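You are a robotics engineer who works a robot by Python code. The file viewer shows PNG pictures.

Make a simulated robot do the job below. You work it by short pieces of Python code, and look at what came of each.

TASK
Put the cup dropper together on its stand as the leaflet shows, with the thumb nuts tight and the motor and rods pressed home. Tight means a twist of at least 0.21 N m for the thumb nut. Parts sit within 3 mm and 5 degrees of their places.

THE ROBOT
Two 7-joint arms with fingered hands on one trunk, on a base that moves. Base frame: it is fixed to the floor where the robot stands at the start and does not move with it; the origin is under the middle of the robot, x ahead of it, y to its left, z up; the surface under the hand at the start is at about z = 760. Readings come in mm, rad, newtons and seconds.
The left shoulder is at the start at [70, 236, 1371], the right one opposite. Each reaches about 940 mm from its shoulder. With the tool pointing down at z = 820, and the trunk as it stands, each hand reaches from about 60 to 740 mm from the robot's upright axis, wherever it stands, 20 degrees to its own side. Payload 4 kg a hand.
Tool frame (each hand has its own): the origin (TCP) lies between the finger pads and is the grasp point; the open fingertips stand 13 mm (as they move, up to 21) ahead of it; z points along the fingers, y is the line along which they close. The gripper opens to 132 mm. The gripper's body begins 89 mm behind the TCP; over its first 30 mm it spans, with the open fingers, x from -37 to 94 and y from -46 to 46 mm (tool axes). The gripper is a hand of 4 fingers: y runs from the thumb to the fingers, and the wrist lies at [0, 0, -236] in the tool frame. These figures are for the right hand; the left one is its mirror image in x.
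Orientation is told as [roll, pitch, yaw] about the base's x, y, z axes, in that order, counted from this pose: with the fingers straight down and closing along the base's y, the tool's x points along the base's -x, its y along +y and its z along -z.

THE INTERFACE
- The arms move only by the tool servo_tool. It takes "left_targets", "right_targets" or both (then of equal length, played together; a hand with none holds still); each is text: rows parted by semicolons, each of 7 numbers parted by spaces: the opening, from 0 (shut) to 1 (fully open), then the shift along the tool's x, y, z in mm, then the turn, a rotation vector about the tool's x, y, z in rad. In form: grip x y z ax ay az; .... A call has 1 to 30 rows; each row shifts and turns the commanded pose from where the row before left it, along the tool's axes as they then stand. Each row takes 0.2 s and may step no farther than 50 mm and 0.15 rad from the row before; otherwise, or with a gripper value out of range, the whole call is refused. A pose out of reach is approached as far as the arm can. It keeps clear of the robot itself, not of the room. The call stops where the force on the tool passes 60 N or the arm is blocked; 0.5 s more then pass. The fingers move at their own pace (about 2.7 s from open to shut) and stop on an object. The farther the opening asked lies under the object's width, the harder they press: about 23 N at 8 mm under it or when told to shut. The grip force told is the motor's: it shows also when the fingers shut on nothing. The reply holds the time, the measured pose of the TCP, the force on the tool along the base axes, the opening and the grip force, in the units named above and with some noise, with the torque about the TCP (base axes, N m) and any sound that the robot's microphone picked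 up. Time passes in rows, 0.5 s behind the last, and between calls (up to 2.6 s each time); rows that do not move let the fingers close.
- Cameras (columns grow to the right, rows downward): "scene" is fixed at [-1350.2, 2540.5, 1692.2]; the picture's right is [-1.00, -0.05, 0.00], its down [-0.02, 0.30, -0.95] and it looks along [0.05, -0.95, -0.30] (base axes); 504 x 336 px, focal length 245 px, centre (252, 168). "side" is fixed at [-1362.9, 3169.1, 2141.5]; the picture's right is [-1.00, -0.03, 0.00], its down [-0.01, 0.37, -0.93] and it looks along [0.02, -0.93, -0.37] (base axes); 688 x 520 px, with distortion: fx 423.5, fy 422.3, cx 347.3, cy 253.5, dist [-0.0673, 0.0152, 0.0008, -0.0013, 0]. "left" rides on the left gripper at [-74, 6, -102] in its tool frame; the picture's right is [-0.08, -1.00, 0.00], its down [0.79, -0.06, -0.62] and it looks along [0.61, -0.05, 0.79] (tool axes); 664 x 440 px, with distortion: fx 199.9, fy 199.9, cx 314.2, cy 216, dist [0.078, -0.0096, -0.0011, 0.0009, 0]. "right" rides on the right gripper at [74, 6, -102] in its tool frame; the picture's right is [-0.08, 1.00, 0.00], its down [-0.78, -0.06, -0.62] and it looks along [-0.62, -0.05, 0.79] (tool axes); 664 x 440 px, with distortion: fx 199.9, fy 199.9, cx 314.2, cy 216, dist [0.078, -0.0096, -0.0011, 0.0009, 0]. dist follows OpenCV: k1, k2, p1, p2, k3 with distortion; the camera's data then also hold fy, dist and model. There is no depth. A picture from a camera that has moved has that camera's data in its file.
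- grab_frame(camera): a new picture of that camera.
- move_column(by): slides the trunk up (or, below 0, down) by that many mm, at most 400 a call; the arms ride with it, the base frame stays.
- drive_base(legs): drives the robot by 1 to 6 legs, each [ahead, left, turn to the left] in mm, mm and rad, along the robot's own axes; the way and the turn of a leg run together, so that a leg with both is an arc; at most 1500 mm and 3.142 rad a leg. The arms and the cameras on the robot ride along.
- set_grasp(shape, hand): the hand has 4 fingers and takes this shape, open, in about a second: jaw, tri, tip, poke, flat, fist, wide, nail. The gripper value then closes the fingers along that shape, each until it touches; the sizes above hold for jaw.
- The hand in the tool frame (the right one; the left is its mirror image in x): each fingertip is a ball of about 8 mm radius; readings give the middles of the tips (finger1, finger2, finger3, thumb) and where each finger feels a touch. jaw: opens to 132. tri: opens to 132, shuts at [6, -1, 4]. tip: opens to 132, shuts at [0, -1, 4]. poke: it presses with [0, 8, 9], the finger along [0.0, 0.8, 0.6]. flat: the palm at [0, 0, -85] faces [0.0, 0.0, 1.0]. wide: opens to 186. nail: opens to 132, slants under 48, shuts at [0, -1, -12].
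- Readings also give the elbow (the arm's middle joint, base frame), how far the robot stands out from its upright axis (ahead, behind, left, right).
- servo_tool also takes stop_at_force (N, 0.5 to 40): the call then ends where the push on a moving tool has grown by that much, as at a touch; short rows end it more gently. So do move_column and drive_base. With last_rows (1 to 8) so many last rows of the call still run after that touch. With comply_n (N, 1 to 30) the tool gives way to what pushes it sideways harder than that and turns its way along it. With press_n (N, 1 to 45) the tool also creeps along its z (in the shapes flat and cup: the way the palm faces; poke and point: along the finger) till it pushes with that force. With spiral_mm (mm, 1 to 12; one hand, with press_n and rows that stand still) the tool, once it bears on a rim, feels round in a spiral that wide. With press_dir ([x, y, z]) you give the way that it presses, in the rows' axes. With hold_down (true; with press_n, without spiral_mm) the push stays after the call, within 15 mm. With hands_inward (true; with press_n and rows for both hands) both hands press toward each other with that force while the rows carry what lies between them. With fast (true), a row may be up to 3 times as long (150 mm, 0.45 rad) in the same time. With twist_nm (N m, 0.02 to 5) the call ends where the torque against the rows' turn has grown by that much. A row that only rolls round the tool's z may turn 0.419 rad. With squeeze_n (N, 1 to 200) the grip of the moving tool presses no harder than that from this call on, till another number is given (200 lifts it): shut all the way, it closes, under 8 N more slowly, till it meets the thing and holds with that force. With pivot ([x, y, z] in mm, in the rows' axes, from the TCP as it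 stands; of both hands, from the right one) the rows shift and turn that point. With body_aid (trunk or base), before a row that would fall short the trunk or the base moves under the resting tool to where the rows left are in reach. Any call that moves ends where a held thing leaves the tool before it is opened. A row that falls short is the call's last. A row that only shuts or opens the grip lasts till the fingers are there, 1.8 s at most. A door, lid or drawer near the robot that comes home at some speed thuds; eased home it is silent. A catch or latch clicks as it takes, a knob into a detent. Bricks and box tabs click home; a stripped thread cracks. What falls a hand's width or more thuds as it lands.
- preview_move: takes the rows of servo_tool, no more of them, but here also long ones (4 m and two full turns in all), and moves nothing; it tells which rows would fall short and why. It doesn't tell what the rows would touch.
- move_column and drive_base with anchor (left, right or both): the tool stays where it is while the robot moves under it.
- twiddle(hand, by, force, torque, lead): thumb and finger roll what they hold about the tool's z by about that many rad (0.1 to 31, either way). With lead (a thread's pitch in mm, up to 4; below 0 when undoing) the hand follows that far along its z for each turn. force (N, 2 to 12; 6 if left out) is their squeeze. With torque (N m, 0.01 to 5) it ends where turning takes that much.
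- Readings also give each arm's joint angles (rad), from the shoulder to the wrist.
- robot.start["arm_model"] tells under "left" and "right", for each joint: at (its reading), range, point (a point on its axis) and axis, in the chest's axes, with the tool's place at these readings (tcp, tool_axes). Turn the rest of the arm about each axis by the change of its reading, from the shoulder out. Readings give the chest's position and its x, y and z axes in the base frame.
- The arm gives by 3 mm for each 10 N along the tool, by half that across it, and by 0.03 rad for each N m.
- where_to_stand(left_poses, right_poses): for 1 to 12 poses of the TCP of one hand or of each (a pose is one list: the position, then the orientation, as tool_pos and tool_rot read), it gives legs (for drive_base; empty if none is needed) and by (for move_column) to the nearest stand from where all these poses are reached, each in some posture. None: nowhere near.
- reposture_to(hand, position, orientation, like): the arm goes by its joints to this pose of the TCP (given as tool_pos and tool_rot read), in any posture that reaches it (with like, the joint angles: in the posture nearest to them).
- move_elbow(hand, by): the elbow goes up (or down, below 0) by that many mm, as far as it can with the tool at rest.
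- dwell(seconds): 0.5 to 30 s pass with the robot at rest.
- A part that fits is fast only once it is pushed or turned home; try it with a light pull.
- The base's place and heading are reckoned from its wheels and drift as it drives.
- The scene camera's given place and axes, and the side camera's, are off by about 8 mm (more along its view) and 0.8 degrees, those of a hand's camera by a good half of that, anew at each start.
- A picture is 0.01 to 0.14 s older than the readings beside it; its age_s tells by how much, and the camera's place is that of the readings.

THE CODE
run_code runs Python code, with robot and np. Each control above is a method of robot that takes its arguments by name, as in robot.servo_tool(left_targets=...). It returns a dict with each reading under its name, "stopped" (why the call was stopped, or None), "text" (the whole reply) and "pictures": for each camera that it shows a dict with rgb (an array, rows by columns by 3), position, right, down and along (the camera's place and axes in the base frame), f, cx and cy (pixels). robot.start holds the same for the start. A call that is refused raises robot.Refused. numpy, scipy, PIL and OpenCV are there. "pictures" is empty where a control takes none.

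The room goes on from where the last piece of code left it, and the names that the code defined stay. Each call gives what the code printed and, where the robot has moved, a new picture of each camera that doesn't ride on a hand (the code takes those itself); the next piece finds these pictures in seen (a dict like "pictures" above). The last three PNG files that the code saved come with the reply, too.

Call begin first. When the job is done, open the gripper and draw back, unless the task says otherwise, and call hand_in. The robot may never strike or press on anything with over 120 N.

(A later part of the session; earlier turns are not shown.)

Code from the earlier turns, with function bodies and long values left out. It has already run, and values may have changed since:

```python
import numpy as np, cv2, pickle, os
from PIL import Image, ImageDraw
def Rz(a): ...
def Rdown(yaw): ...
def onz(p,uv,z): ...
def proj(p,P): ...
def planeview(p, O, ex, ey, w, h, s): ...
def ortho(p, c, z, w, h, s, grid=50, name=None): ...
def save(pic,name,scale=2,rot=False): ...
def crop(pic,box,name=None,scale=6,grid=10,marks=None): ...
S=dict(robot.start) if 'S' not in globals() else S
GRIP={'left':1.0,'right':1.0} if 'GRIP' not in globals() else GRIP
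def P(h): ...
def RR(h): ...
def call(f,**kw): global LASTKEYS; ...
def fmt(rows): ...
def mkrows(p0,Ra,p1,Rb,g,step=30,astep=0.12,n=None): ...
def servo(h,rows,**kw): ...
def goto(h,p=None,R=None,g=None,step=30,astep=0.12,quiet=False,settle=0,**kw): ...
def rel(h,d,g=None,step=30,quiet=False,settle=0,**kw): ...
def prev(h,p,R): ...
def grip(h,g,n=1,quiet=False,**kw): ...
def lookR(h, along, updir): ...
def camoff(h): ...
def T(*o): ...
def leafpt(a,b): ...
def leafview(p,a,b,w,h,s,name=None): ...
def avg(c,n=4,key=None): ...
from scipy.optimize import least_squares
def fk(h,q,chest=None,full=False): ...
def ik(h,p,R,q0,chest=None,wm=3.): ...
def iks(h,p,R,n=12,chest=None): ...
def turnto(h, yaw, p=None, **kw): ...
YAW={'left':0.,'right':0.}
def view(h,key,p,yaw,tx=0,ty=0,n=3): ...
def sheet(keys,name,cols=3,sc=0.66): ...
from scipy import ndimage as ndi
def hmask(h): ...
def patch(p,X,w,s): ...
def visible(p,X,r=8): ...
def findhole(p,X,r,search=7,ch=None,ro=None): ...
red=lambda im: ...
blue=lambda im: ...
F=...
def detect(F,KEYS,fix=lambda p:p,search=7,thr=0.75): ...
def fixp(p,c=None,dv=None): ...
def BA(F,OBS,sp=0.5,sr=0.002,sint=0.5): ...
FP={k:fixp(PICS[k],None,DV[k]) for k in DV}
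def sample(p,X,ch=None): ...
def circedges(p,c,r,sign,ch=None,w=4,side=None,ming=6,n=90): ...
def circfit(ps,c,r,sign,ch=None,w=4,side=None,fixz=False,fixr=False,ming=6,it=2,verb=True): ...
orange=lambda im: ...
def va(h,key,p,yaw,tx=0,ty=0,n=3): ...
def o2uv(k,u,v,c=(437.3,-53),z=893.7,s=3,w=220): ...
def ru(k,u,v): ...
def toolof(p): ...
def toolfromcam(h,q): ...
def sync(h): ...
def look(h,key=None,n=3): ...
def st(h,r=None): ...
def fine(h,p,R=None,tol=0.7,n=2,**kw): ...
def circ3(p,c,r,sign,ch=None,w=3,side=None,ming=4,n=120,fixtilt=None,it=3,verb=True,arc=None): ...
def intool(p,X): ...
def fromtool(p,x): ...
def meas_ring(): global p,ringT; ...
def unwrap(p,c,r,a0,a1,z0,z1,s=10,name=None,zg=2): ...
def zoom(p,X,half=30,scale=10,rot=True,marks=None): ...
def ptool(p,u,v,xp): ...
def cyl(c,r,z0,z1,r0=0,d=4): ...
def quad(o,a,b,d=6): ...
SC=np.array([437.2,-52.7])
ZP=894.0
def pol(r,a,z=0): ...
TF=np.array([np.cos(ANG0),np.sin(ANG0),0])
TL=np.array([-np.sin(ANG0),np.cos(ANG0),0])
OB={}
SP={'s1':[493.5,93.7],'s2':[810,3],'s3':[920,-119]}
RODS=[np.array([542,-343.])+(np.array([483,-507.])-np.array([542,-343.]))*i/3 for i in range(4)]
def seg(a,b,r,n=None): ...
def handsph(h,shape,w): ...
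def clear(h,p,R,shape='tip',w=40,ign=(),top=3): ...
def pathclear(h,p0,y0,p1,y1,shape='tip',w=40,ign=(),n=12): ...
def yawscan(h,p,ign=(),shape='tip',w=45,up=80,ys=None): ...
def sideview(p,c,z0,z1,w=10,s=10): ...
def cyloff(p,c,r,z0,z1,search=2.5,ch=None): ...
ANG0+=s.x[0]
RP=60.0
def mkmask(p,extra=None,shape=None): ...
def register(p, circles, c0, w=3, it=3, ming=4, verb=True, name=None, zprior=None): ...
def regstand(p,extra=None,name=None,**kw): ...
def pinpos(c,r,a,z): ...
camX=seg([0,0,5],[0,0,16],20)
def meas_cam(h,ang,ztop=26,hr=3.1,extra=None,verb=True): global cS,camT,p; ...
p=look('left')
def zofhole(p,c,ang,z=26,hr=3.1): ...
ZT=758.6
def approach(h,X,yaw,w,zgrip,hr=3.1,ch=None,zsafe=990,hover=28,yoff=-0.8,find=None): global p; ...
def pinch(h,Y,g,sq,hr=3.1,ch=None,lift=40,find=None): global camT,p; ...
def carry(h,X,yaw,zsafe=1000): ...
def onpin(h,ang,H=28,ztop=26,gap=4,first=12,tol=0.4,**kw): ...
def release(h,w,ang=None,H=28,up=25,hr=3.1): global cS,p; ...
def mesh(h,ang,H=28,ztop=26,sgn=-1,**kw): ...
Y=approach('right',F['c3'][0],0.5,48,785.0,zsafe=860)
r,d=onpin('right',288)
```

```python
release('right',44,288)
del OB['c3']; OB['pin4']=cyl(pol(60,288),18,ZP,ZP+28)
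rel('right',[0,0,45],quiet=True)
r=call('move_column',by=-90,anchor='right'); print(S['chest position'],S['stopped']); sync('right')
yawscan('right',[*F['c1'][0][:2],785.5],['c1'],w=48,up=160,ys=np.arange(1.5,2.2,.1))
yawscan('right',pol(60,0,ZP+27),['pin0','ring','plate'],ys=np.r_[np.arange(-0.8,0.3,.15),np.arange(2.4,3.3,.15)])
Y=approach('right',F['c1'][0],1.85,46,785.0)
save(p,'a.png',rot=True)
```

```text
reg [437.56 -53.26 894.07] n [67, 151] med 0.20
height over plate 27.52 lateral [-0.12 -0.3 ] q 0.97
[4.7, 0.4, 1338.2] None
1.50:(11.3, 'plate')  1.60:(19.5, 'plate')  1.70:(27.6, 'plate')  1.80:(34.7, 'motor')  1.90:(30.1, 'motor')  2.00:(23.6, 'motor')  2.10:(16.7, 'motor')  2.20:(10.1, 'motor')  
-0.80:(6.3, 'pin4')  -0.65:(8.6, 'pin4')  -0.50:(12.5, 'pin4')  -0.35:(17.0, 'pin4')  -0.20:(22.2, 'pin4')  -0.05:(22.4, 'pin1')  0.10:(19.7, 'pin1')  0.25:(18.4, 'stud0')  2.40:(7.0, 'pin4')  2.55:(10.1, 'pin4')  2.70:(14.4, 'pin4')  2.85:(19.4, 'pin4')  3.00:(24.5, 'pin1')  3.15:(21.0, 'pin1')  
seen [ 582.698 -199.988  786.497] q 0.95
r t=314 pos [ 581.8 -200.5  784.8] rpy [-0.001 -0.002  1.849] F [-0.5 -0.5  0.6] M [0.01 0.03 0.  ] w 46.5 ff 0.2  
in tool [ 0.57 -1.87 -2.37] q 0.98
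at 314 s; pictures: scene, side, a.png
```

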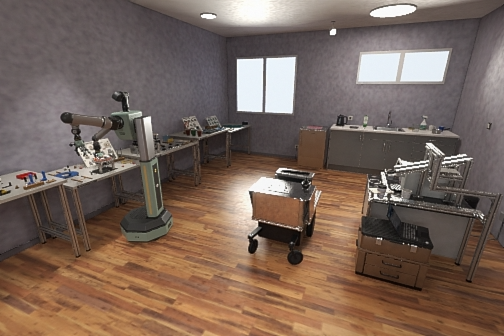

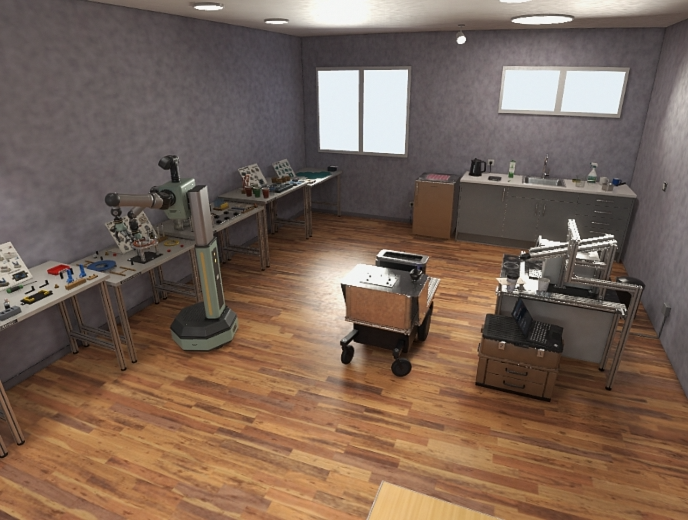

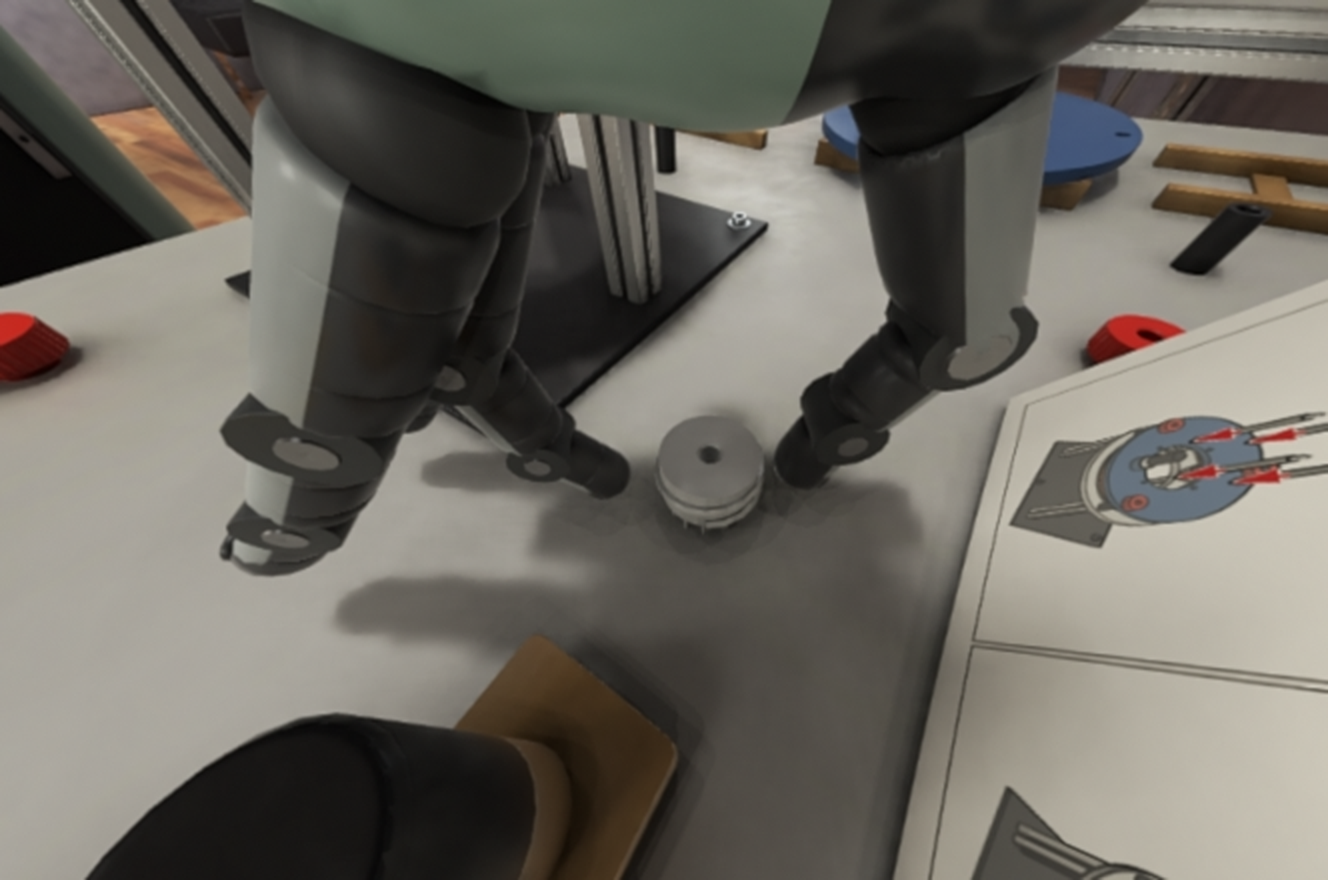

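```python
pinch('right',Y,0.15,8)
carry('right',pol(RP,0,975),-0.4)
r,d=onpin('right',0,tol=0.5)
if not r['stopped']: left=mesh('right',0)
regstand(p,camX,'a.png')
```

```text
r t=315 pos [ 581.9 -200.5  785. ] rpy [-0.001 -0.001  1.849] F [-0.6  0.6 -0.1] M [ 0.02 -0.03  0.02] w 31.4 ff 8.0  {'right_touch': [None, [0.8, 16.5, 4.7], None, [1.3, -17.7, 3.0]], 'right_mean force': [0.03, 0.11, 0.11]}
gripped [ 0.11 -0.   -2.17] q 0.98
r t=316 pos [ 582.6 -200.6  825.8] rpy [-0.003 -0.002  1.848] F [-0.4 -1.  -1. ] M [ 0.   -0.02  0.04] w 31.4 ff 7.4  {'right_touch': [None, [-0.4, 17.2, 5.2], None, [1.4, -16.8, 2.7]]}
lifted [ 0.25  0.29 -2.17] q 0.97
reg [437.45 -54.05 893.88] n [75, 79] med 0.11
in hand [ 0.2  -0.11 -2.17] q 0.96 pintop-parttop [  1.53  -1.19 -56.68] rpy [ 0.004  0.001 -0.405]
reg [437.64 -54.14 894.47] n [69, 73] med 0.08
in hand [ 0.22 -0.15 -2.17] q 0.96 pintop-parttop [ -0.49   0.75 -32.02] rpy [ 0.005  0.001 -0.406]
reg [437.56 -54.44 893.73] n [69, 67] med 0.09
in hand [ 0.15 -0.13 -2.17] q 0.97 pintop-parttop [  0.56  -0.03 -32.29] rpy [ 0.004 -0.001 -0.407]
reg [437.58 -54.4  893.77] n [69, 68] med 0.08
in hand [ 0.22 -0.16 -2.18] q 0.96 pintop-parttop [  0.68  -0.11 -32.24] rpy [ 0.004 -0.001 -0.407]
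reg [438.63 -53.56 895.08] n [69, 69] med 0.10
in hand [ 0.19 -0.15 -2.18] q 0.96 pintop-parttop [ -0.83   0.23 -32.35] rpy [ 0.005  0.003 -0.406]
r t=330 pos [495.5 -75.4 933.8] rpy [ 0.006  0.001 -0.405] F [-0.1  0.7 -0.1] M [-0.01  0.01  0.01] w 31.3 ff 8.0  {'right_touch': [None, [0.2, 17.1, 5.5], None, [0.3, -16.6, 2.6]]}
reg [439.55 -53.73 893.3 ] n [67, 68] med 0.07
in hand [-0.02 -0.13 -2.18] q 0.96 pintop-parttop [ -0.98   1.14 -15.74] rpy [ 0.005  0.001 -0.405]
in hand [-0.02 -0.12 -2.18] q 0.96 pintop-parttop [ -1.     1.13 -15.73] rpy [ 0.005  0.001 -0.405]
r t=333 pos [493.9 -75.3 929.2] rpy [ 0.006  0.001 -0.405] F [-0.8  0.4  0.7] M [-0.01 -0.01 -0.03] w 31.3 ff 8.0 | STOP: stopped in row 8 (right hand): the force on the tool changed by as much as was asked; the commanded pose now l {'right_touch': [None, [-0.2, 17.6, 5.5], None, [0.3, -17.7, 3.3]]}
in hand [ 0.07 -0.14 -2.18] q 0.95 pintop-parttop [ -0.3    0.77 -10.7 ] rpy [ 0.004  0.001 -0.406]
r t=334 pos [494.7 -74.1 928.8] rpy [ 0.003  0.002 -0.303] F [-0.8  1.2  1.1] M [ 0.02 -0.01  0.04] w 31.3 ff 8.2  {'right_touch': [None, [0.6, 17.1, 5.1], None, [0.9, -17.0, 2.8]]}
r t=335 pos [495.3 -75.4 925.9] rpy [ 0.002 -0.003 -0.202] F [ 0.6  1.1 -0.2] M [ 0.03  0.01 -0.01] w 31.3 ff 7.6  {'right_touch': [None, [-0.2, 16.6, 5.2], None, [0.4, -17.5, 2.9]]}
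r t=336 pos [494.5 -74.5 922.3] rpy [ 0.001 -0.005 -0.103] F [-0.1  0.2 -0.7] M [-0.02 -0.02  0.02] w 31.3 ff 8.2  {'right_touch': [None, [-0.1, 16.7, 5.6], None, [1.3, -16.6, 3.4]]}
in hand [-0.01 -0.33 -2.18] q 0.92 pintop-parttop [-0.89  0.87 -5.21] rpy [ 0.002 -0.007 -0.101]
r t=338 pos [494.5 -74.4 918.8] rpy [ 0.001 -0.005 -0.103] F [-0.1  0.5 -0.2] M [-0.03  0.    0.01] w 31.3 ff 7.9 | STOP: stopped in row 6 (right hand): the force on the tool changed by as much as was asked; the commanded pose now l {'right_touch': [None, [0.3, 17.4, 5.2], None, [0.7, -16.7, 3.6]]}
in hand [-0.05 -0.36 -2.17] q 0.92 pintop-parttop [-1.17  0.82 -1.19] rpy [ 0.    -0.004 -0.102]
left to go -0.8
reg [438.25 -54.18 893.77] n [58, 72] med 0.11
at 338 s; pictures: scene, side, a.png
```

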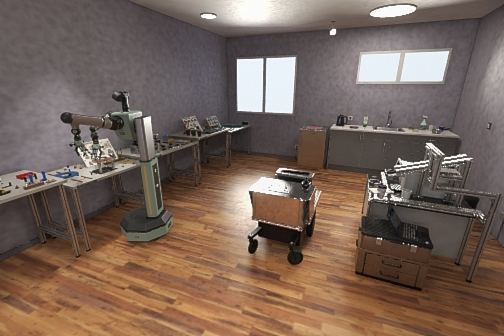

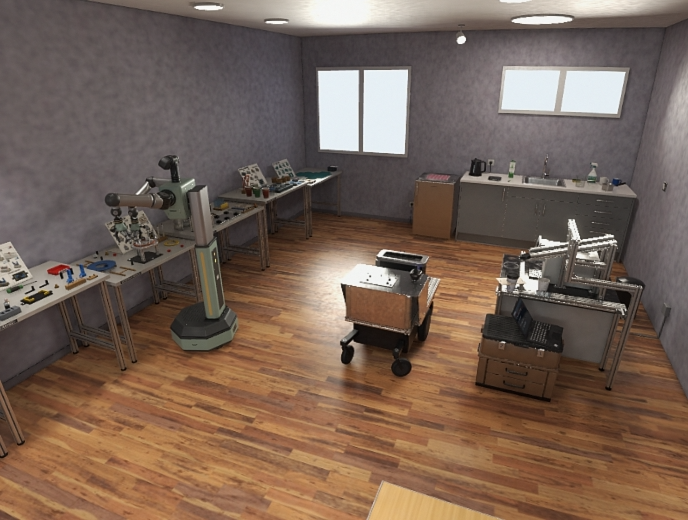

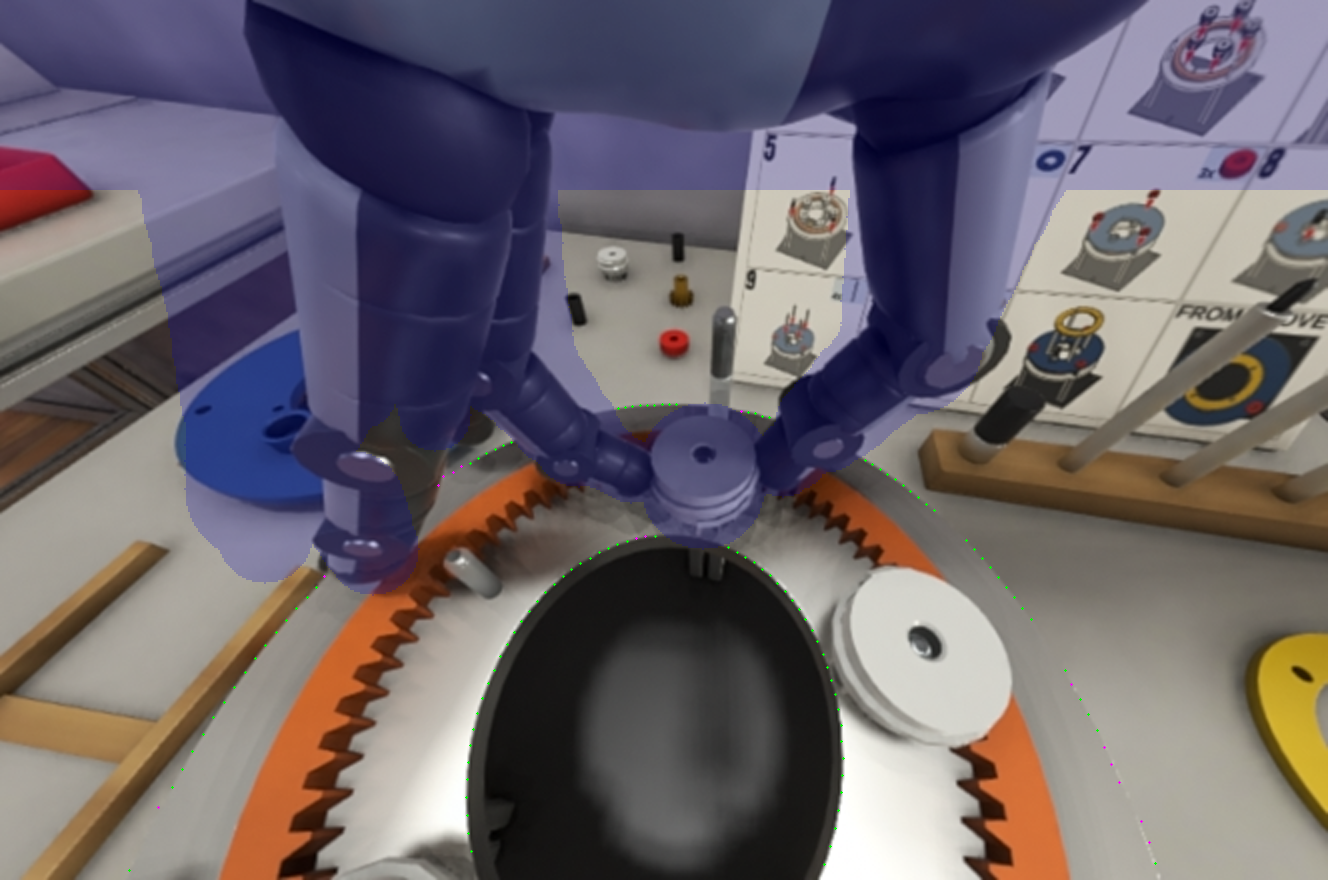

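```python
release('right',44,0)
del OB['c1']; OB['pin0']=cyl(pol(60,0),18,ZP,ZP+28)
rel('right',[0,0,70],quiet=True); turnto('right',0.3,[380,-330,1030])
sd=dict(seen['side'])
def uvT(X): return np.array([X[:2]@TF[:2],X[:2]@TL[:2]]).round()
for nm,(u,v) in {'left front leg':(296,928),'nb right front leg':(255,960),'left back':(104,866),'right back':(420,672),'nb':(388,692)}.items():
    X=onz(sd,(60+u/4,130+v/4),0); print(nm,X.round(),uvT(X))
for X in [onz(FP['l0'],(245/2,200/2),ZT),onz(FP['l0'],(915/2,478/2),ZT)]: print('corner',X,uvT(X))
crop(seen['side'],(100,260,260,380),'a.png',scale=8,grid=20)
print(S['stands out'])
```

```text
reg [437.   -54.47 893.65] n [68, 81] med 0.09
height over plate 28.61 lateral [-0.17 -0.81] q 0.92
r t=345 pos [ 379.7 -330.6 1029.2] rpy [ 0.007 -0.001  0.296] F [ 0.2 -0.2 -0.1] M [ 0.    0.01 -0.01] w 44.4 ff 0.1  
left front leg [507. 309.   0.] [366. 468.]
nb right front leg [539. 420.   0.] [357. 583.]
left back [1058.  106.    0.] [953. 472.]
right back [ 734. -842.    0.] [ 984. -530.]
nb [ 772. -726.    0.] [ 978. -408.]
corner [447.689 430.476 758.6  ] [268. 560.]
corner [ 133.635 -425.176  758.6  ] [ 275. -351.]
[501.0, 288.0, 573.0, 628.0]
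at 345 s; pictures: scene, side, a.png
```

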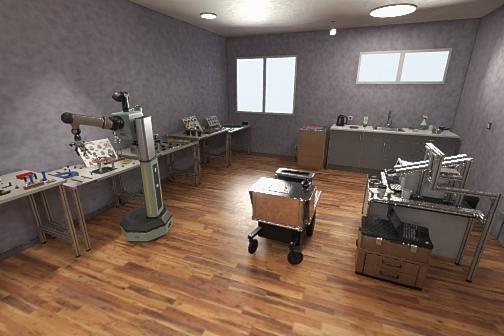

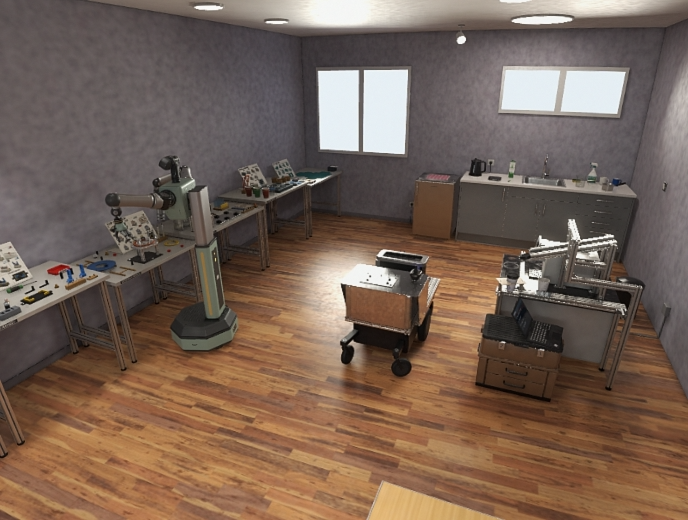

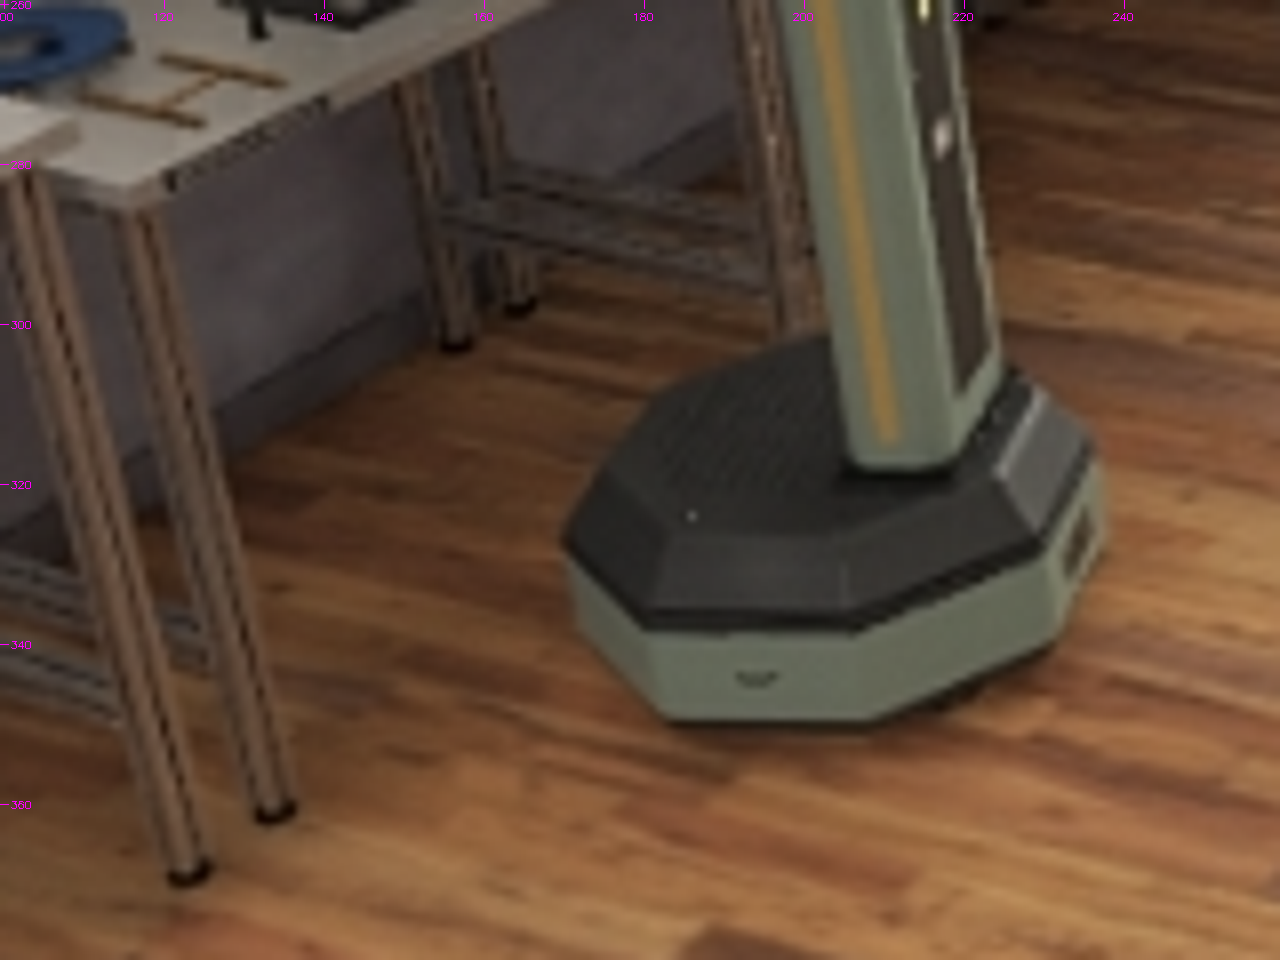

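```python
def reach(h,base,X,yaw,cz,q0):
    Rb=Rz(-base[2]); Xl=Rb@(np.array(X,float)-[base[0],base[1],0])
    q,e,m=ik(h,Xl,Rdown(yaw-base[2]),q0,chest=[8,-4,cz]); return q,e,m
q0=np.array([1.6,0.3,-1.9,1.5,-1.2,0.1,0.])
tg={'s3':([920,-119,785],1.5,[1250,1300,1350]),'c5':([897,-43,785],1.5,[1300,1350]),'P1':(pol(60,72,920),1.5,[1400,1450]),'Ps':(pol(60,180,920),1.5,[1400,1450]),'Psh':(pol(60,180,985),1.5,[1450]),'S2':(pol(97,240,990),1.5,[1450]),'S1':(pol(97,120,990),1.5,[1450]),'s1':([493,94,785],1.5,[1400])}
for u0,v0,hd in [(170,150,-0.9),(140,170,-1.05),(120,180,-0.9),(200,110,-0.357)]:
    B=np.r_[(u0*TF+v0*TL)[:2],hd]; print(u0,v0,hd,B)
    for k,(X,y,czs) in tg.items():
        print('   ',k,(Rz(-hd)@(np.array(X,float)-[B[0],B[1],0])).round(),[(cz,round(r[1],1),round(r[2],2),round(r[0][3],2)) for cz in czs for r in [reach('left',B,X,y,cz,q0)]])
```

```text
170 150 -0.9 [211.906  80.596  -0.9  ]
    s3 [597. 431. 785.] [(1250, np.float64(0.0), np.float64(0.32), np.float64(1.07)), (1300, np.float64(0.0), np.float64(0.36), np.float64(0.93)), (1350, np.float64(0.0), np.float64(0.4), np.float64(0.72))]
    c5 [523. 460. 785.] [(1300, np.float64(0.0), np.float64(0.37), np.float64(1.28)), (1350, np.float64(0.0), np.float64(0.43), np.float64(1.13))]
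    P1 [231. 152. 920.] [(1400, np.float64(0.1), np.float64(0.09), np.float64(2.42)), (1450, np.float64(0.1), np.float64(0.24), np.float64(2.28))]
    Ps [193.  63. 920.] [(1400, np.float64(0.1), np.float64(0.16), np.float64(2.35)), (1450, np.float64(0.1), np.float64(0.29), np.float64(2.21))]
    Psh [193.  63. 985.] [(1450, np.float64(0.1), np.float64(0.12), np.float64(2.39))]
    S2 [246.  -3. 990.] [(1450, np.float64(0.0), np.float64(0.33), np.float64(2.18))]
    S1 [160. 140. 990.] [(1450, np.float64(15.5), np.float64(0.0), np.float64(2.51))]
    s1 [164. 229. 785.] [(1400, np.float64(0.0), np.float64(0.38), np.float64(2.13))]
140 170 -1.05 [190.861 109.872  -1.05 ]
    s3 [561. 519. 785.] [(1250, np.float64(0.0), np.float64(0.32), np.float64(1.03)), (1300, np.float64(0.0), np.float64(0.37), np.float64(0.89)), (1350, np.float64(0.0), np.float64(0.42), np.float64(0.68))]
    c5 [484. 536. 785.] [(1300, np.float64(0.0), np.float64(0.38), np.float64(1.24)), (1350, np.float64(0.0), np.float64(0.45), np.float64(1.1))]
    P1 [241. 189. 920.] [(1400, np.float64(0.1), np.float64(0.08), np.float64(2.43)), (1450, np.float64(0.1), np.float64(0.23), np.float64(2.28))]
    Ps [217.  94. 920.] [(1400, np.float64(0.1), np.float64(0.14), np.float64(2.37)), (1450, np.float64(0.0), np.float64(0.28), np.float64(2.23))]
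    Psh [217.  94. 985.] [(1450, np.float64(0.1), np.float64(0.1), np.float64(2.41))]
    S2 [280.  37. 990.] [(1450, np.float64(0.0), np.float64(0.3), np.float64(2.21))]
    S1 [173. 166. 990.] [(1450, np.float64(18.7), np.float64(0.0), np.float64(2.51))]
    s1 [164. 254. 785.] [(1400, np.float64(0.0), np.float64(0.38), np.float64(2.14))]
120 180 -0.9 [175.659 126.27   -0.9  ]
    s3 [655. 431. 785.] [(1250, np.float64(0.1), np.float64(0.33), np.float64(0.58)), (1300, np.float64(0.2), np.float64(0.28), np.float64(0.44)), (1350, np.float64(1.9), np.float64(0.0), np.float64(0.27))]
    c5 [581. 460. 785.] [(1300, np.float64(0.0), np.float64(0.36), np.float64(0.96)), (1350, np.float64(0.0), np.float64(0.41), np.float64(0.76))]
    P1 [289. 152. 920.] [(1400, np.float64(0.0), np.float64(0.21), np.float64(2.3)), (1450, np.float64(0.0), np.float64(0.33), np.float64(2.17))]
    Ps [251.  63. 920.] [(1400, np.float64(0.0), np.float64(0.25), np.float64(2.26)), (1450, np.float64(0.0), np.float64(0.33), np.float64(2.13))]
    Psh [251.  63. 985.] [(1450, np.float64(0.0), np.float64(0.21), np.float64(2.3))]
    S2 [305.  -3. 990.] [(1450, np.float64(0.0), np.float64(0.36), np.float64(2.07))]
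    S1 [218. 140. 990.] [(1450, np.float64(0.1), np.float64(0.02), np.float64(2.49))]
    s1 [223. 229. 785.] [(1400, np.float64(0.0), np.float64(0.46), np.float64(2.06))]
200 110 -0.357 [225.914  32.598  -0.357]
    s3 [703. 101. 785.] [(1250, np.float64(3.4), np.float64(0.0), np.float64(0.37)), (1300, np.float64(14.2), np.float64(0.0), np.float64(0.32)), (1350, np.float64(28.1), np.float64(0.0), np.float64(0.28))]
    c5 [655. 164. 785.] [(1300, np.float64(0.0), np.float64(0.33), np.float64(0.67)), (1350, np.float64(0.2), np.float64(0.38), np.float64(0.45))]
    P1 [246.  51. 920.] [(1400, np.float64(0.0), np.float64(0.26), np.float64(2.25)), (1450, np.float64(0.0), np.float64(0.32), np.float64(2.12))]
    Ps [168.  -6. 920.] [(1400, np.float64(0.1), np.float64(0.18), np.float64(2.23)), (1450, np.float64(0.1), np.float64(0.23), np.float64(2.09))]
    Psh [168.  -6. 985.] [(1450, np.float64(0.1), np.float64(0.16), np.float64(2.27))]
    S2 [179. -90. 990.] [(1450, np.float64(0.1), np.float64(0.03), np.float64(2.03))]
    S1 [179.  78. 990.] [(1450, np.float64(0.1), np.float64(0.06), np.float64(2.45))]
    s1 [229. 151. 785.] [(1400, np.float64(0.0), np.float64(0.39), np.float64(2.0))]
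at 345 s; pictures: none, as the robot has not moved
```

```python
call('move_column',by=80); st('left'); st('right')
r=call('drive_base',legs=[[186,116,0],[0,0,-0.93]]); print(r['stopped'],S['robot x, y, heading'],S['chest position']); st('left'); st('right')
YAW['left']=S['left_tool_rot'][2]; YAW['right']=S['right_tool_rot'][2]
print(S['left_joint angles'])
p=look('left'); save(p,'a.png',rot=True)
```

```text
l t=347 pos [ 429.8  260.2 1110.6] rpy [ 0.004 -0.001  1.302] F [ 0.3  0.  -0.6] M [ 0.    0.01 -0.01] w 46.6 ff 0.0  
r t=347 pos [ 379.2 -332.1 1108.9] rpy [0.009 0.001 0.296] F [-0.1 -0.2 -0.1] M [-0.01  0.01 -0.05] w 44.4 ff 0.1  
None [187.1, 115.5, -0.948] [185.9, 109.2, 1418.4]
l t=351 pos [ 647.5  -82.9 1112.2] rpy [ 0.005 -0.002  0.357] F [ 0.3 -0.7 -0.2] M [ 0.01 -0.02  0.  ] w 46.6 ff 0.1  
r t=351 pos [ 138.1 -388.6 1108.9] rpy [ 0.008 -0.002 -0.645] F [-0.1  0.  -0.1] M [0.02 0.   0.  ] w 44.4 ff 0.1  
[1.998, 0.923, -2.082, 2.189, -1.295, 0.113, -0.625]
at 351 s; pictures: scene, side, a.png
```

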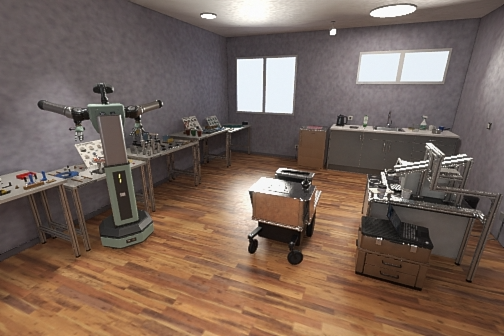

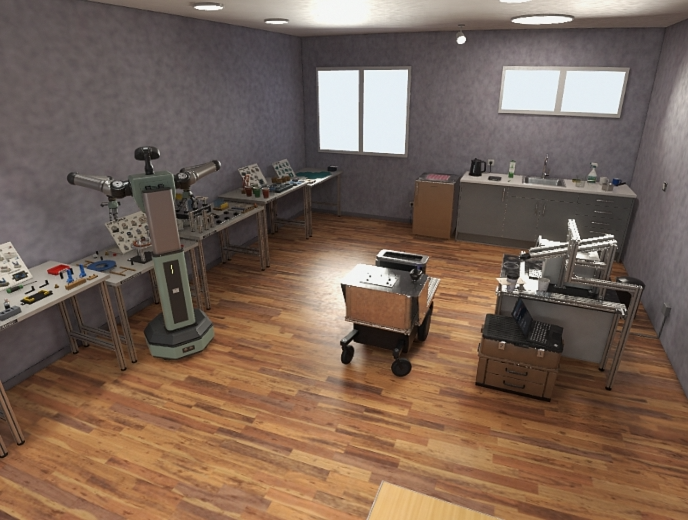

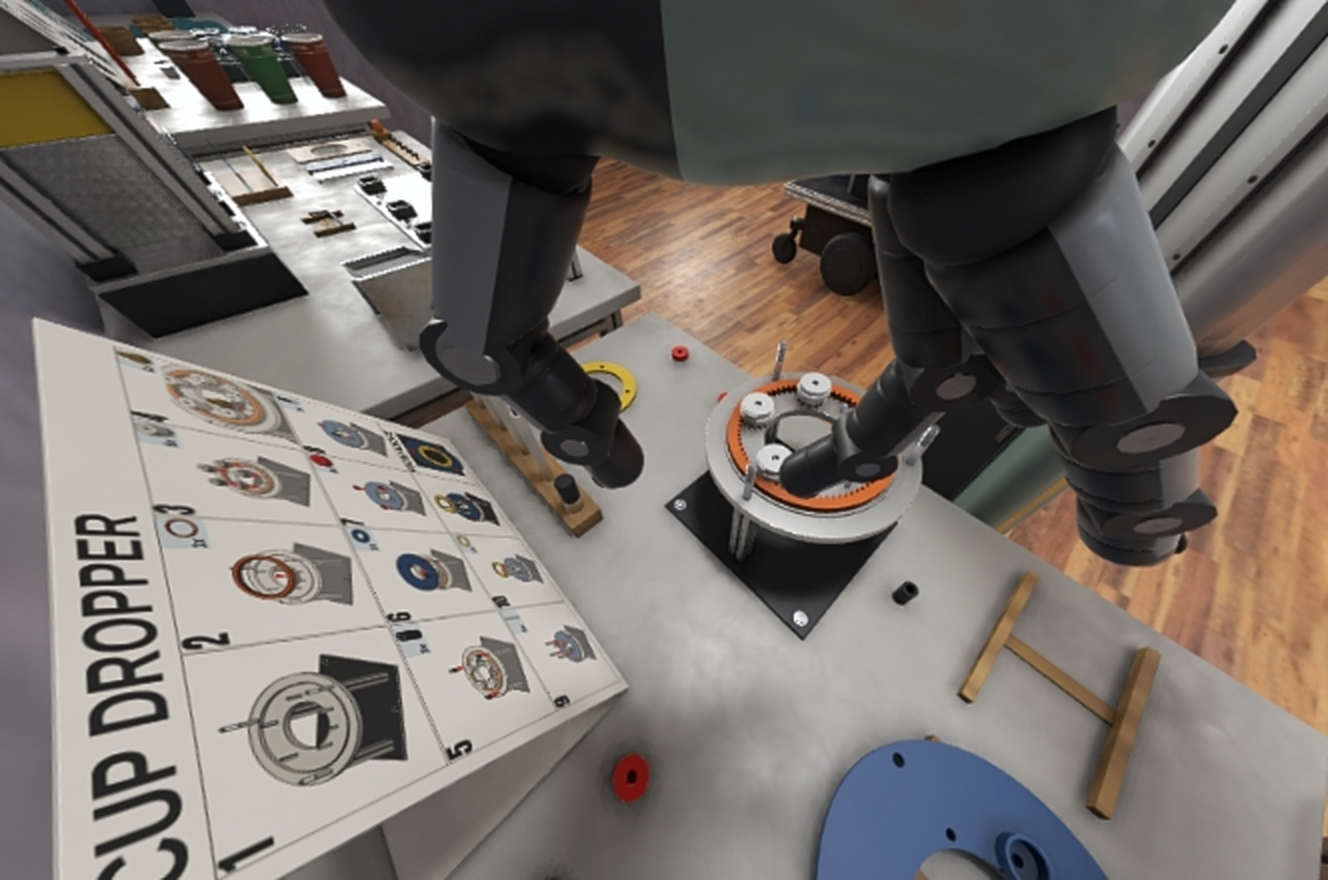

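```python
for k in ['c1','c2','c3','c4']: F.pop(k,None)
for i in [0,2,3,4]: F['m%d'%i]=(list(pol(RP,72*i,ZP+28)),3.1,None)
def drift(ps,search=12,names=None,thr=0.85):
    A=[];B=[]
    for p in ps:
        mkmask(p)
        for f,(X,r,ch) in F.items():
            if names and f not in names: continue
            uv=proj(p,X)[0]
            if not(8<uv[0]<655 and 8<uv[1]<430) or p['mask'][int(uv[1]),int(uv[0])]: continue
            d=np.array(X)-p['position']
            if abs(d[2])/np.linalg.norm(d)<0.6: continue
            Y,q,_=findhole(p,X,r,search,ch)
            if q>thr: A.append(X); B.append(Y)
    A=np.array(A);B=np.array(B); c=np.r_[SC,0]
    def res(x): return (((A-c)@Rz(x[2]).T+c+[x[0],x[1],0])-B)[:,:2].ravel()
    s=least_squares(res,np.zeros(3),loss='cauchy',f_scale=1.0); print('drift',s.x,'n',len(A),'med',np.median(np.abs(s.fun))); return s.x
def apply_drift(x):
    global SC,ANG0,TF,TL
    c=np.r_[SC,0]; f=lambda X:(np.array(X,float)-c)@Rz(x[2]).T+c+[x[0],x[1],0]
    for k in F: F[k]=(list(f(F[k][0])),)+F[k][1:]
    for k in OB: OB[k]=f(OB[k])
    for k in SP: SP[k]=list(f([*SP[k],0])[:2])
    for i in range(4): RODS[i]=f([*RODS[i],0])[:2]
    SC=SC+x[:2]; ANG0+=x[2]; TF=Rz(x[2])@TF; TL=Rz(x[2])@TL
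    print('SC',SC,'ANG0',np.degrees(ANG0))
ps=[p]
turnto('left',1.2,[600,40,1020],quiet=True,settle=1); ps.append(look('left','d1'))
turnto('left',2.4,[720,20,980],quiet=True,settle=1); ps.append(look('left','d2'))
x=drift(ps); apply_drift(x); x=drift(ps,4)
save(ps[-1],'a.png',rot=True)
```

```text
drift [-4.711 -5.323 -0.008] n 18 med 0.42652253360654413
SC [432.489 -58.023] ANG0 -20.90922287238858
drift [-0.051 -0.033 -0.   ] n 19 med 0.4360635561191657
at 356 s; pictures: scene, side, a.png
```

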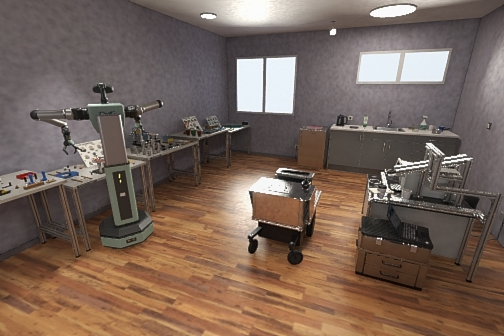

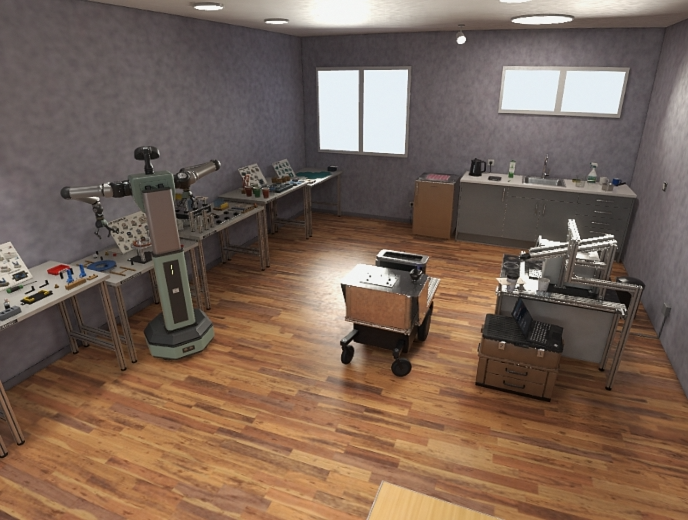

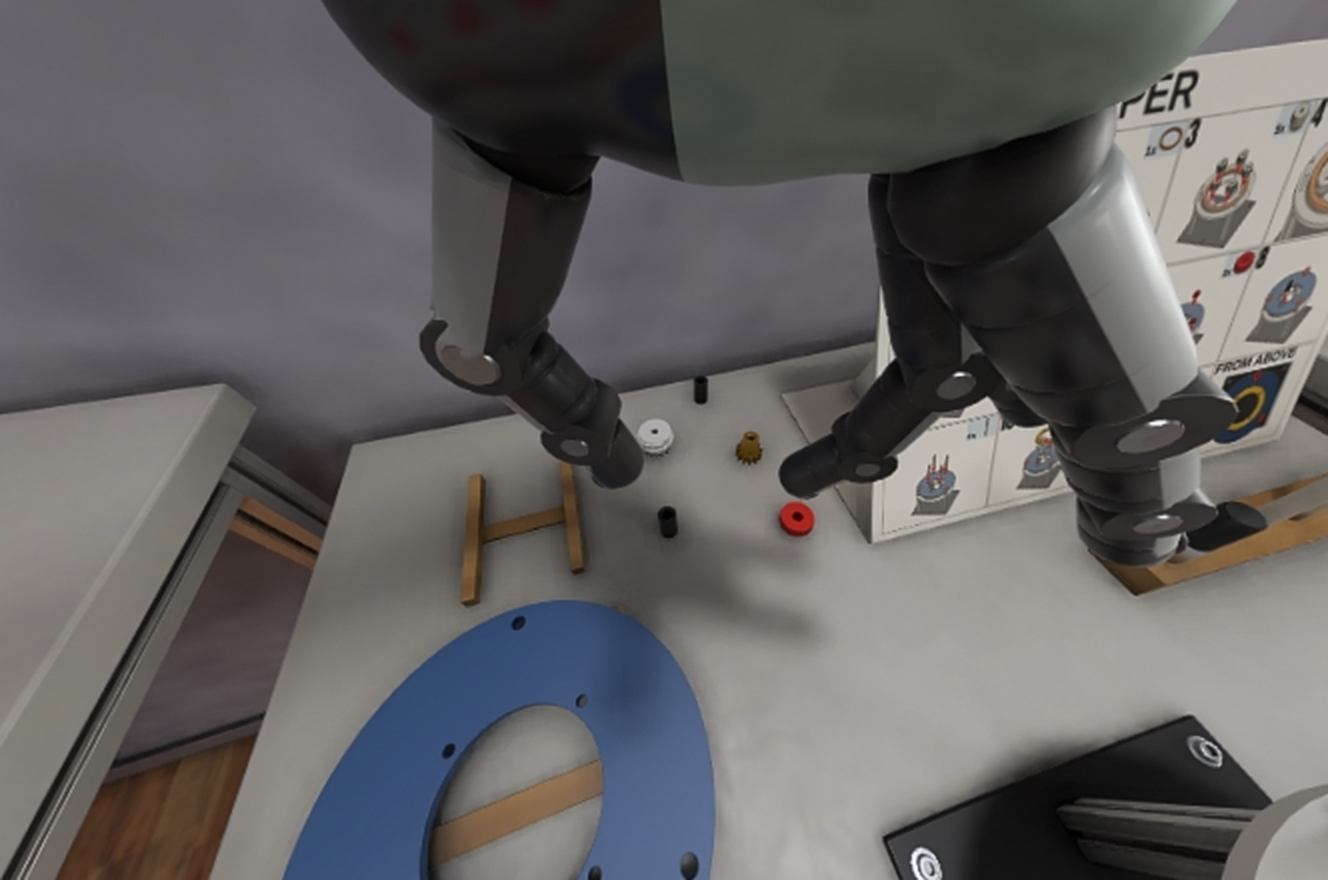

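```python
turnto('left',1.9,[810,10,900],quiet=True,settle=1); pa=look('left','d3')
turnto('left',2.9,[790,-10,900],quiet=True,settle=1); pb=look('left','d4')
a0=np.radians(-20.43); TF0=np.array([np.cos(a0),np.sin(a0),0]); TL0=np.array([-np.sin(a0),np.cos(a0),0])
for u in np.arange(930,1060,10):
    ims=[]
    for k in ['l2','cl0','cl7','cl1','cl6']:
        im=planeview(FP[k],TF0*u+TL0*300+[0,0,900],-TL0,[0,0,-1],140,160,1).astype(float).mean(2)
        im=ndi.gaussian_filter(im,2)-ndi.gaussian_filter(im,14); ims.append((im-im.mean())/im.std())
    print(u,np.round([(ims[0]*m).mean() for m in ims[1:]],2),np.round((ims[1]*ims[2]).mean(),2))
ims=[ortho(q,[850,-60],790,200,200,3.2,grid=20) for q in (pa,pb)]
Image.fromarray(np.hstack(ims)).save('a.png'); save(pb,'b.png',rot=True)
```

```text
930 [0.08 0.28 0.13 0.5 ] -0.02
940 [0.04 0.31 0.14 0.57] -0.03
950 [-0.01  0.36  0.14  0.61] -0.04
960 [-0.04  0.5   0.13  0.63] -0.04
970 [-0.04  0.81  0.13  0.66] -0.03
980 [-0.03  0.94  0.12  0.7 ] -0.0
990 [-0.02  0.73  0.12  0.8 ] -0.0
1000 [-0.    0.26  0.1   0.93] -0.05
1010 [-0.    0.05  0.11  0.91] -0.06
1020 [-0.01 -0.02  0.12  0.79] -0.08
1030 [-0.04  0.19  0.03  0.47] -0.09
1040 [-0.05  0.28 -0.02  0.55] -0.09
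1050 [-0.06  0.33  0.01  0.57] -0.09
at 360 s; pictures: scene, side, a.png, b.png
```

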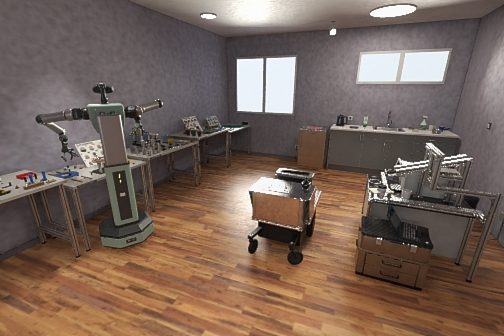

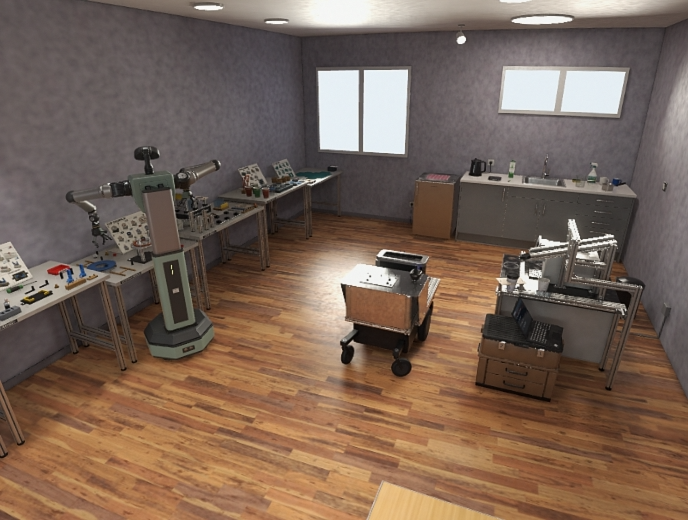

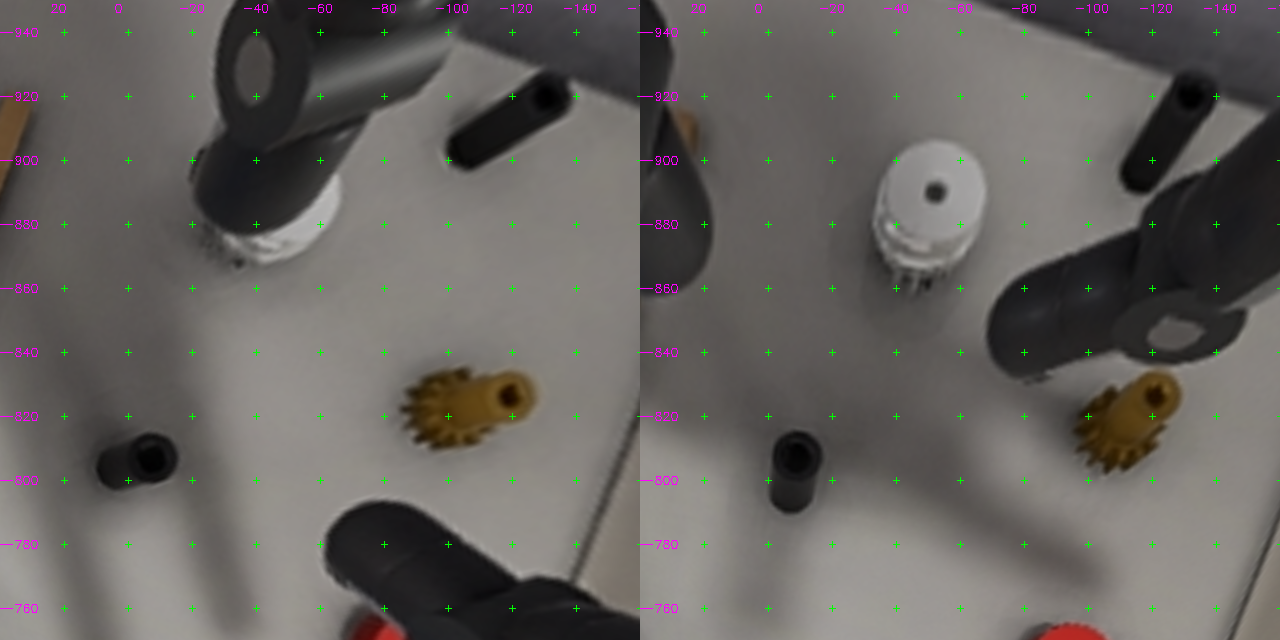

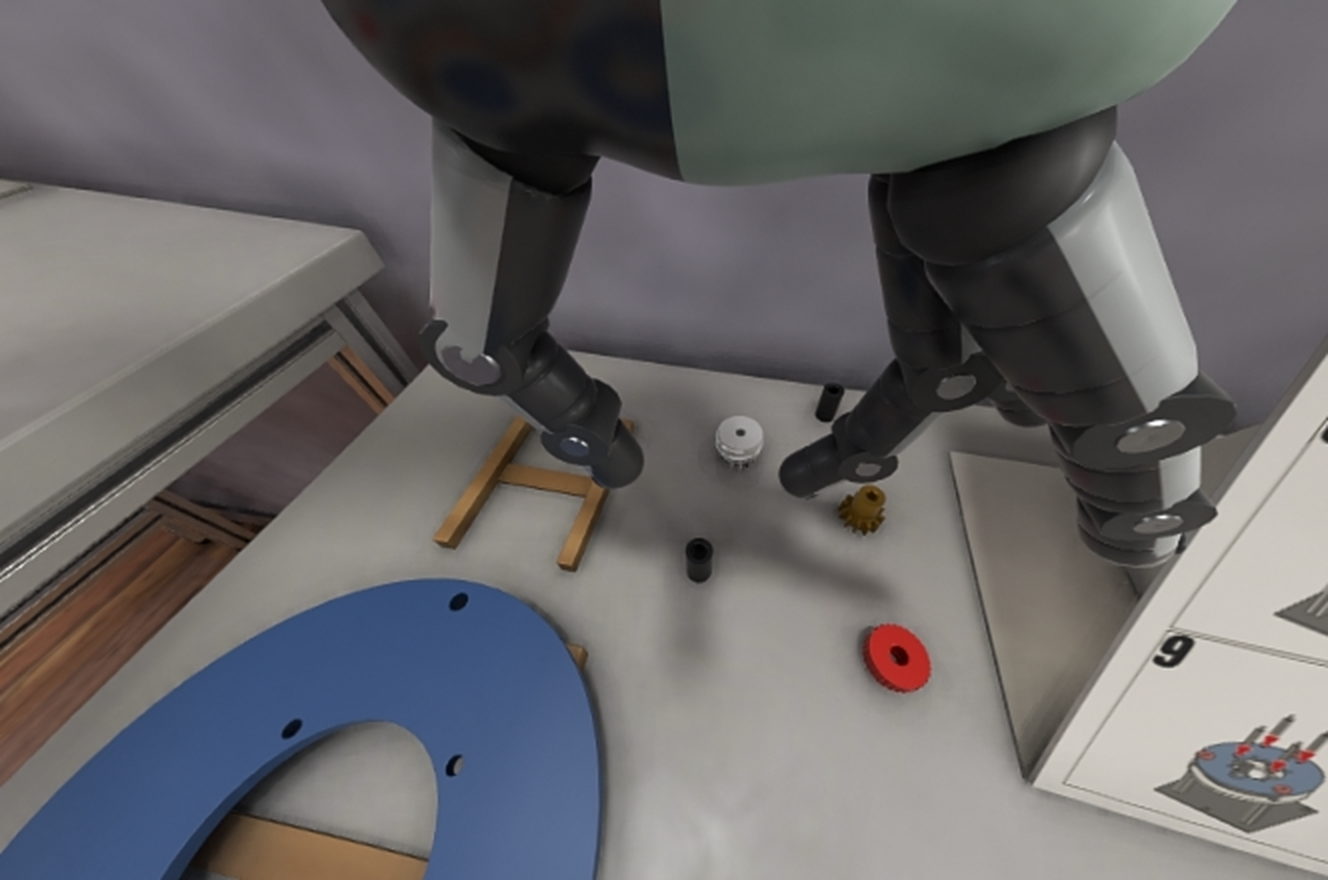

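```python
F['pin']=([826,-120,790],3.0,red)
SP['s2']=[806.8,-8]; SP['s3']=[920,-131.7]
OB['s2']=cyl(SP['s2'],8,ZT,790); OB['s3']=cyl(SP['s3'],8,ZT,790); OB['pinion']=np.vstack([cyl([826,-120],14,ZT,770),cyl([826,-120],8,ZT,790)])
OB['wall']=quad(TF*975+TL*0+[0,0,750],TL*600,[0,0,500],8)
OB['rest2']=np.vstack([quad([950,100,773],-TF*120,TL*10),quad([925,25,773],-TF*120,TL*10)])
def overlay(p,keys,name,step=3):
    im=cv2.resize(p['rgb'].astype(np.uint8),None,fx=2,fy=2,interpolation=cv2.INTER_CUBIC)
    for k in keys:
        for u in proj(p,OB[k][::step]):
            if 0<u[0]<664 and 0<u[1]<440: cv2.circle(im,(int(u[0]*2+1),int(u[1]*2+1)),1,(0,255,0),-1)
    Image.fromarray(im[::-1,::-1]).save(name)
overlay(pa,['leaflet','rest2'],'a.png',1)
overlay(ps[0],['leaflet','rod0','rod3','motor'],'b.png',1)
yawscan('left',[*F['c5'][0][:2],785.5],['c5'],w=46,up=160,ys=np.arange(-1.6,4.2,.3))
yawscan('left',pol(60,72,ZP+27),['pin1','ring','plate'],ys=np.arange(-1.7,4.2,.15))
```

```text
-1.60:(11.5, 'wall')  -1.30:(19.6, 'wall')  -1.00:(28.5, 'wall')  -0.70:(18.7, 'rest2')  -0.40:(16.8, 'rest2')  -0.10:(15.6, 'rest2')  0.20:(16.0, 'rest2')  0.50:(15.6, 'rest2')  0.80:(-0.8, 's2')  1.10:(8.2, 's2')  1.40:(-1.0, 's2')  1.70:(22.2, 's2')  2.00:(2.5, 'pinion')  2.30:(3.4, 'pinion')  2.60:(-1.4, 'pinion')  2.90:(16.1, 'pinion')  3.20:(5.1, 's3')  3.50:(11.1, 's3')  3.80:(6.8, 's3')  4.10:(10.9, 'wall')  
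-1.70:(5.3, 'pin2')  -1.55:(5.3, 'pin2')  -1.40:(6.7, 'pin2')  -1.25:(9.4, 'pin2')  -1.10:(13.5, 'pin2')  -0.95:(18.3, 'pin2')  -0.80:(23.6, 'pin2')  -0.65:(27.0, 'pin0')  -0.50:(21.5, 'pin0')  -0.35:(16.4, 'pin0')  -0.20:(11.8, 'pin0')  -0.05:(8.2, 'pin0')  0.10:(5.9, 'pin0')  0.25:(5.1, 'pin0')  0.40:(5.3, 'stud1')  0.55:(2.2, 'stud1')  0.70:(5.4, 'stud1')  0.85:(10.0, 'stud1')  1.00:(3.7, 'stud1')  1.15:(3.1, 'stud1')  1.30:(6.6, 'pin2')  1.45:(5.1, 'pin2')  1.60:(5.2, 'pin2')  1.75:(2.6, 'pin3')  1.90:(2.1, 'pin3')  2.05:(2.1, 'pin3')  2.20:(2.5, 'pin3')  2.35:(2.1, 'pin3')  2.50:(2.0, 'pin3')  2.65:(2.1, 'pin4')  2.80:(3.6, 'pin4')  2.95:(2.0, 'pin4')  3.10:(2.1, 'pin4')  3.25:(5.2, 'stud0')  3.40:(-6.9, 'stud0')  3.55:(-5.3, 'stud0')  3.70:(7.2, 'stud0')  3.85:(-3.0, 'stud0')  4.00:(-8.4, 'stud0')  4.15:(2.3, 'stud0')
at 360 s; pictures: a.png, b.png
```

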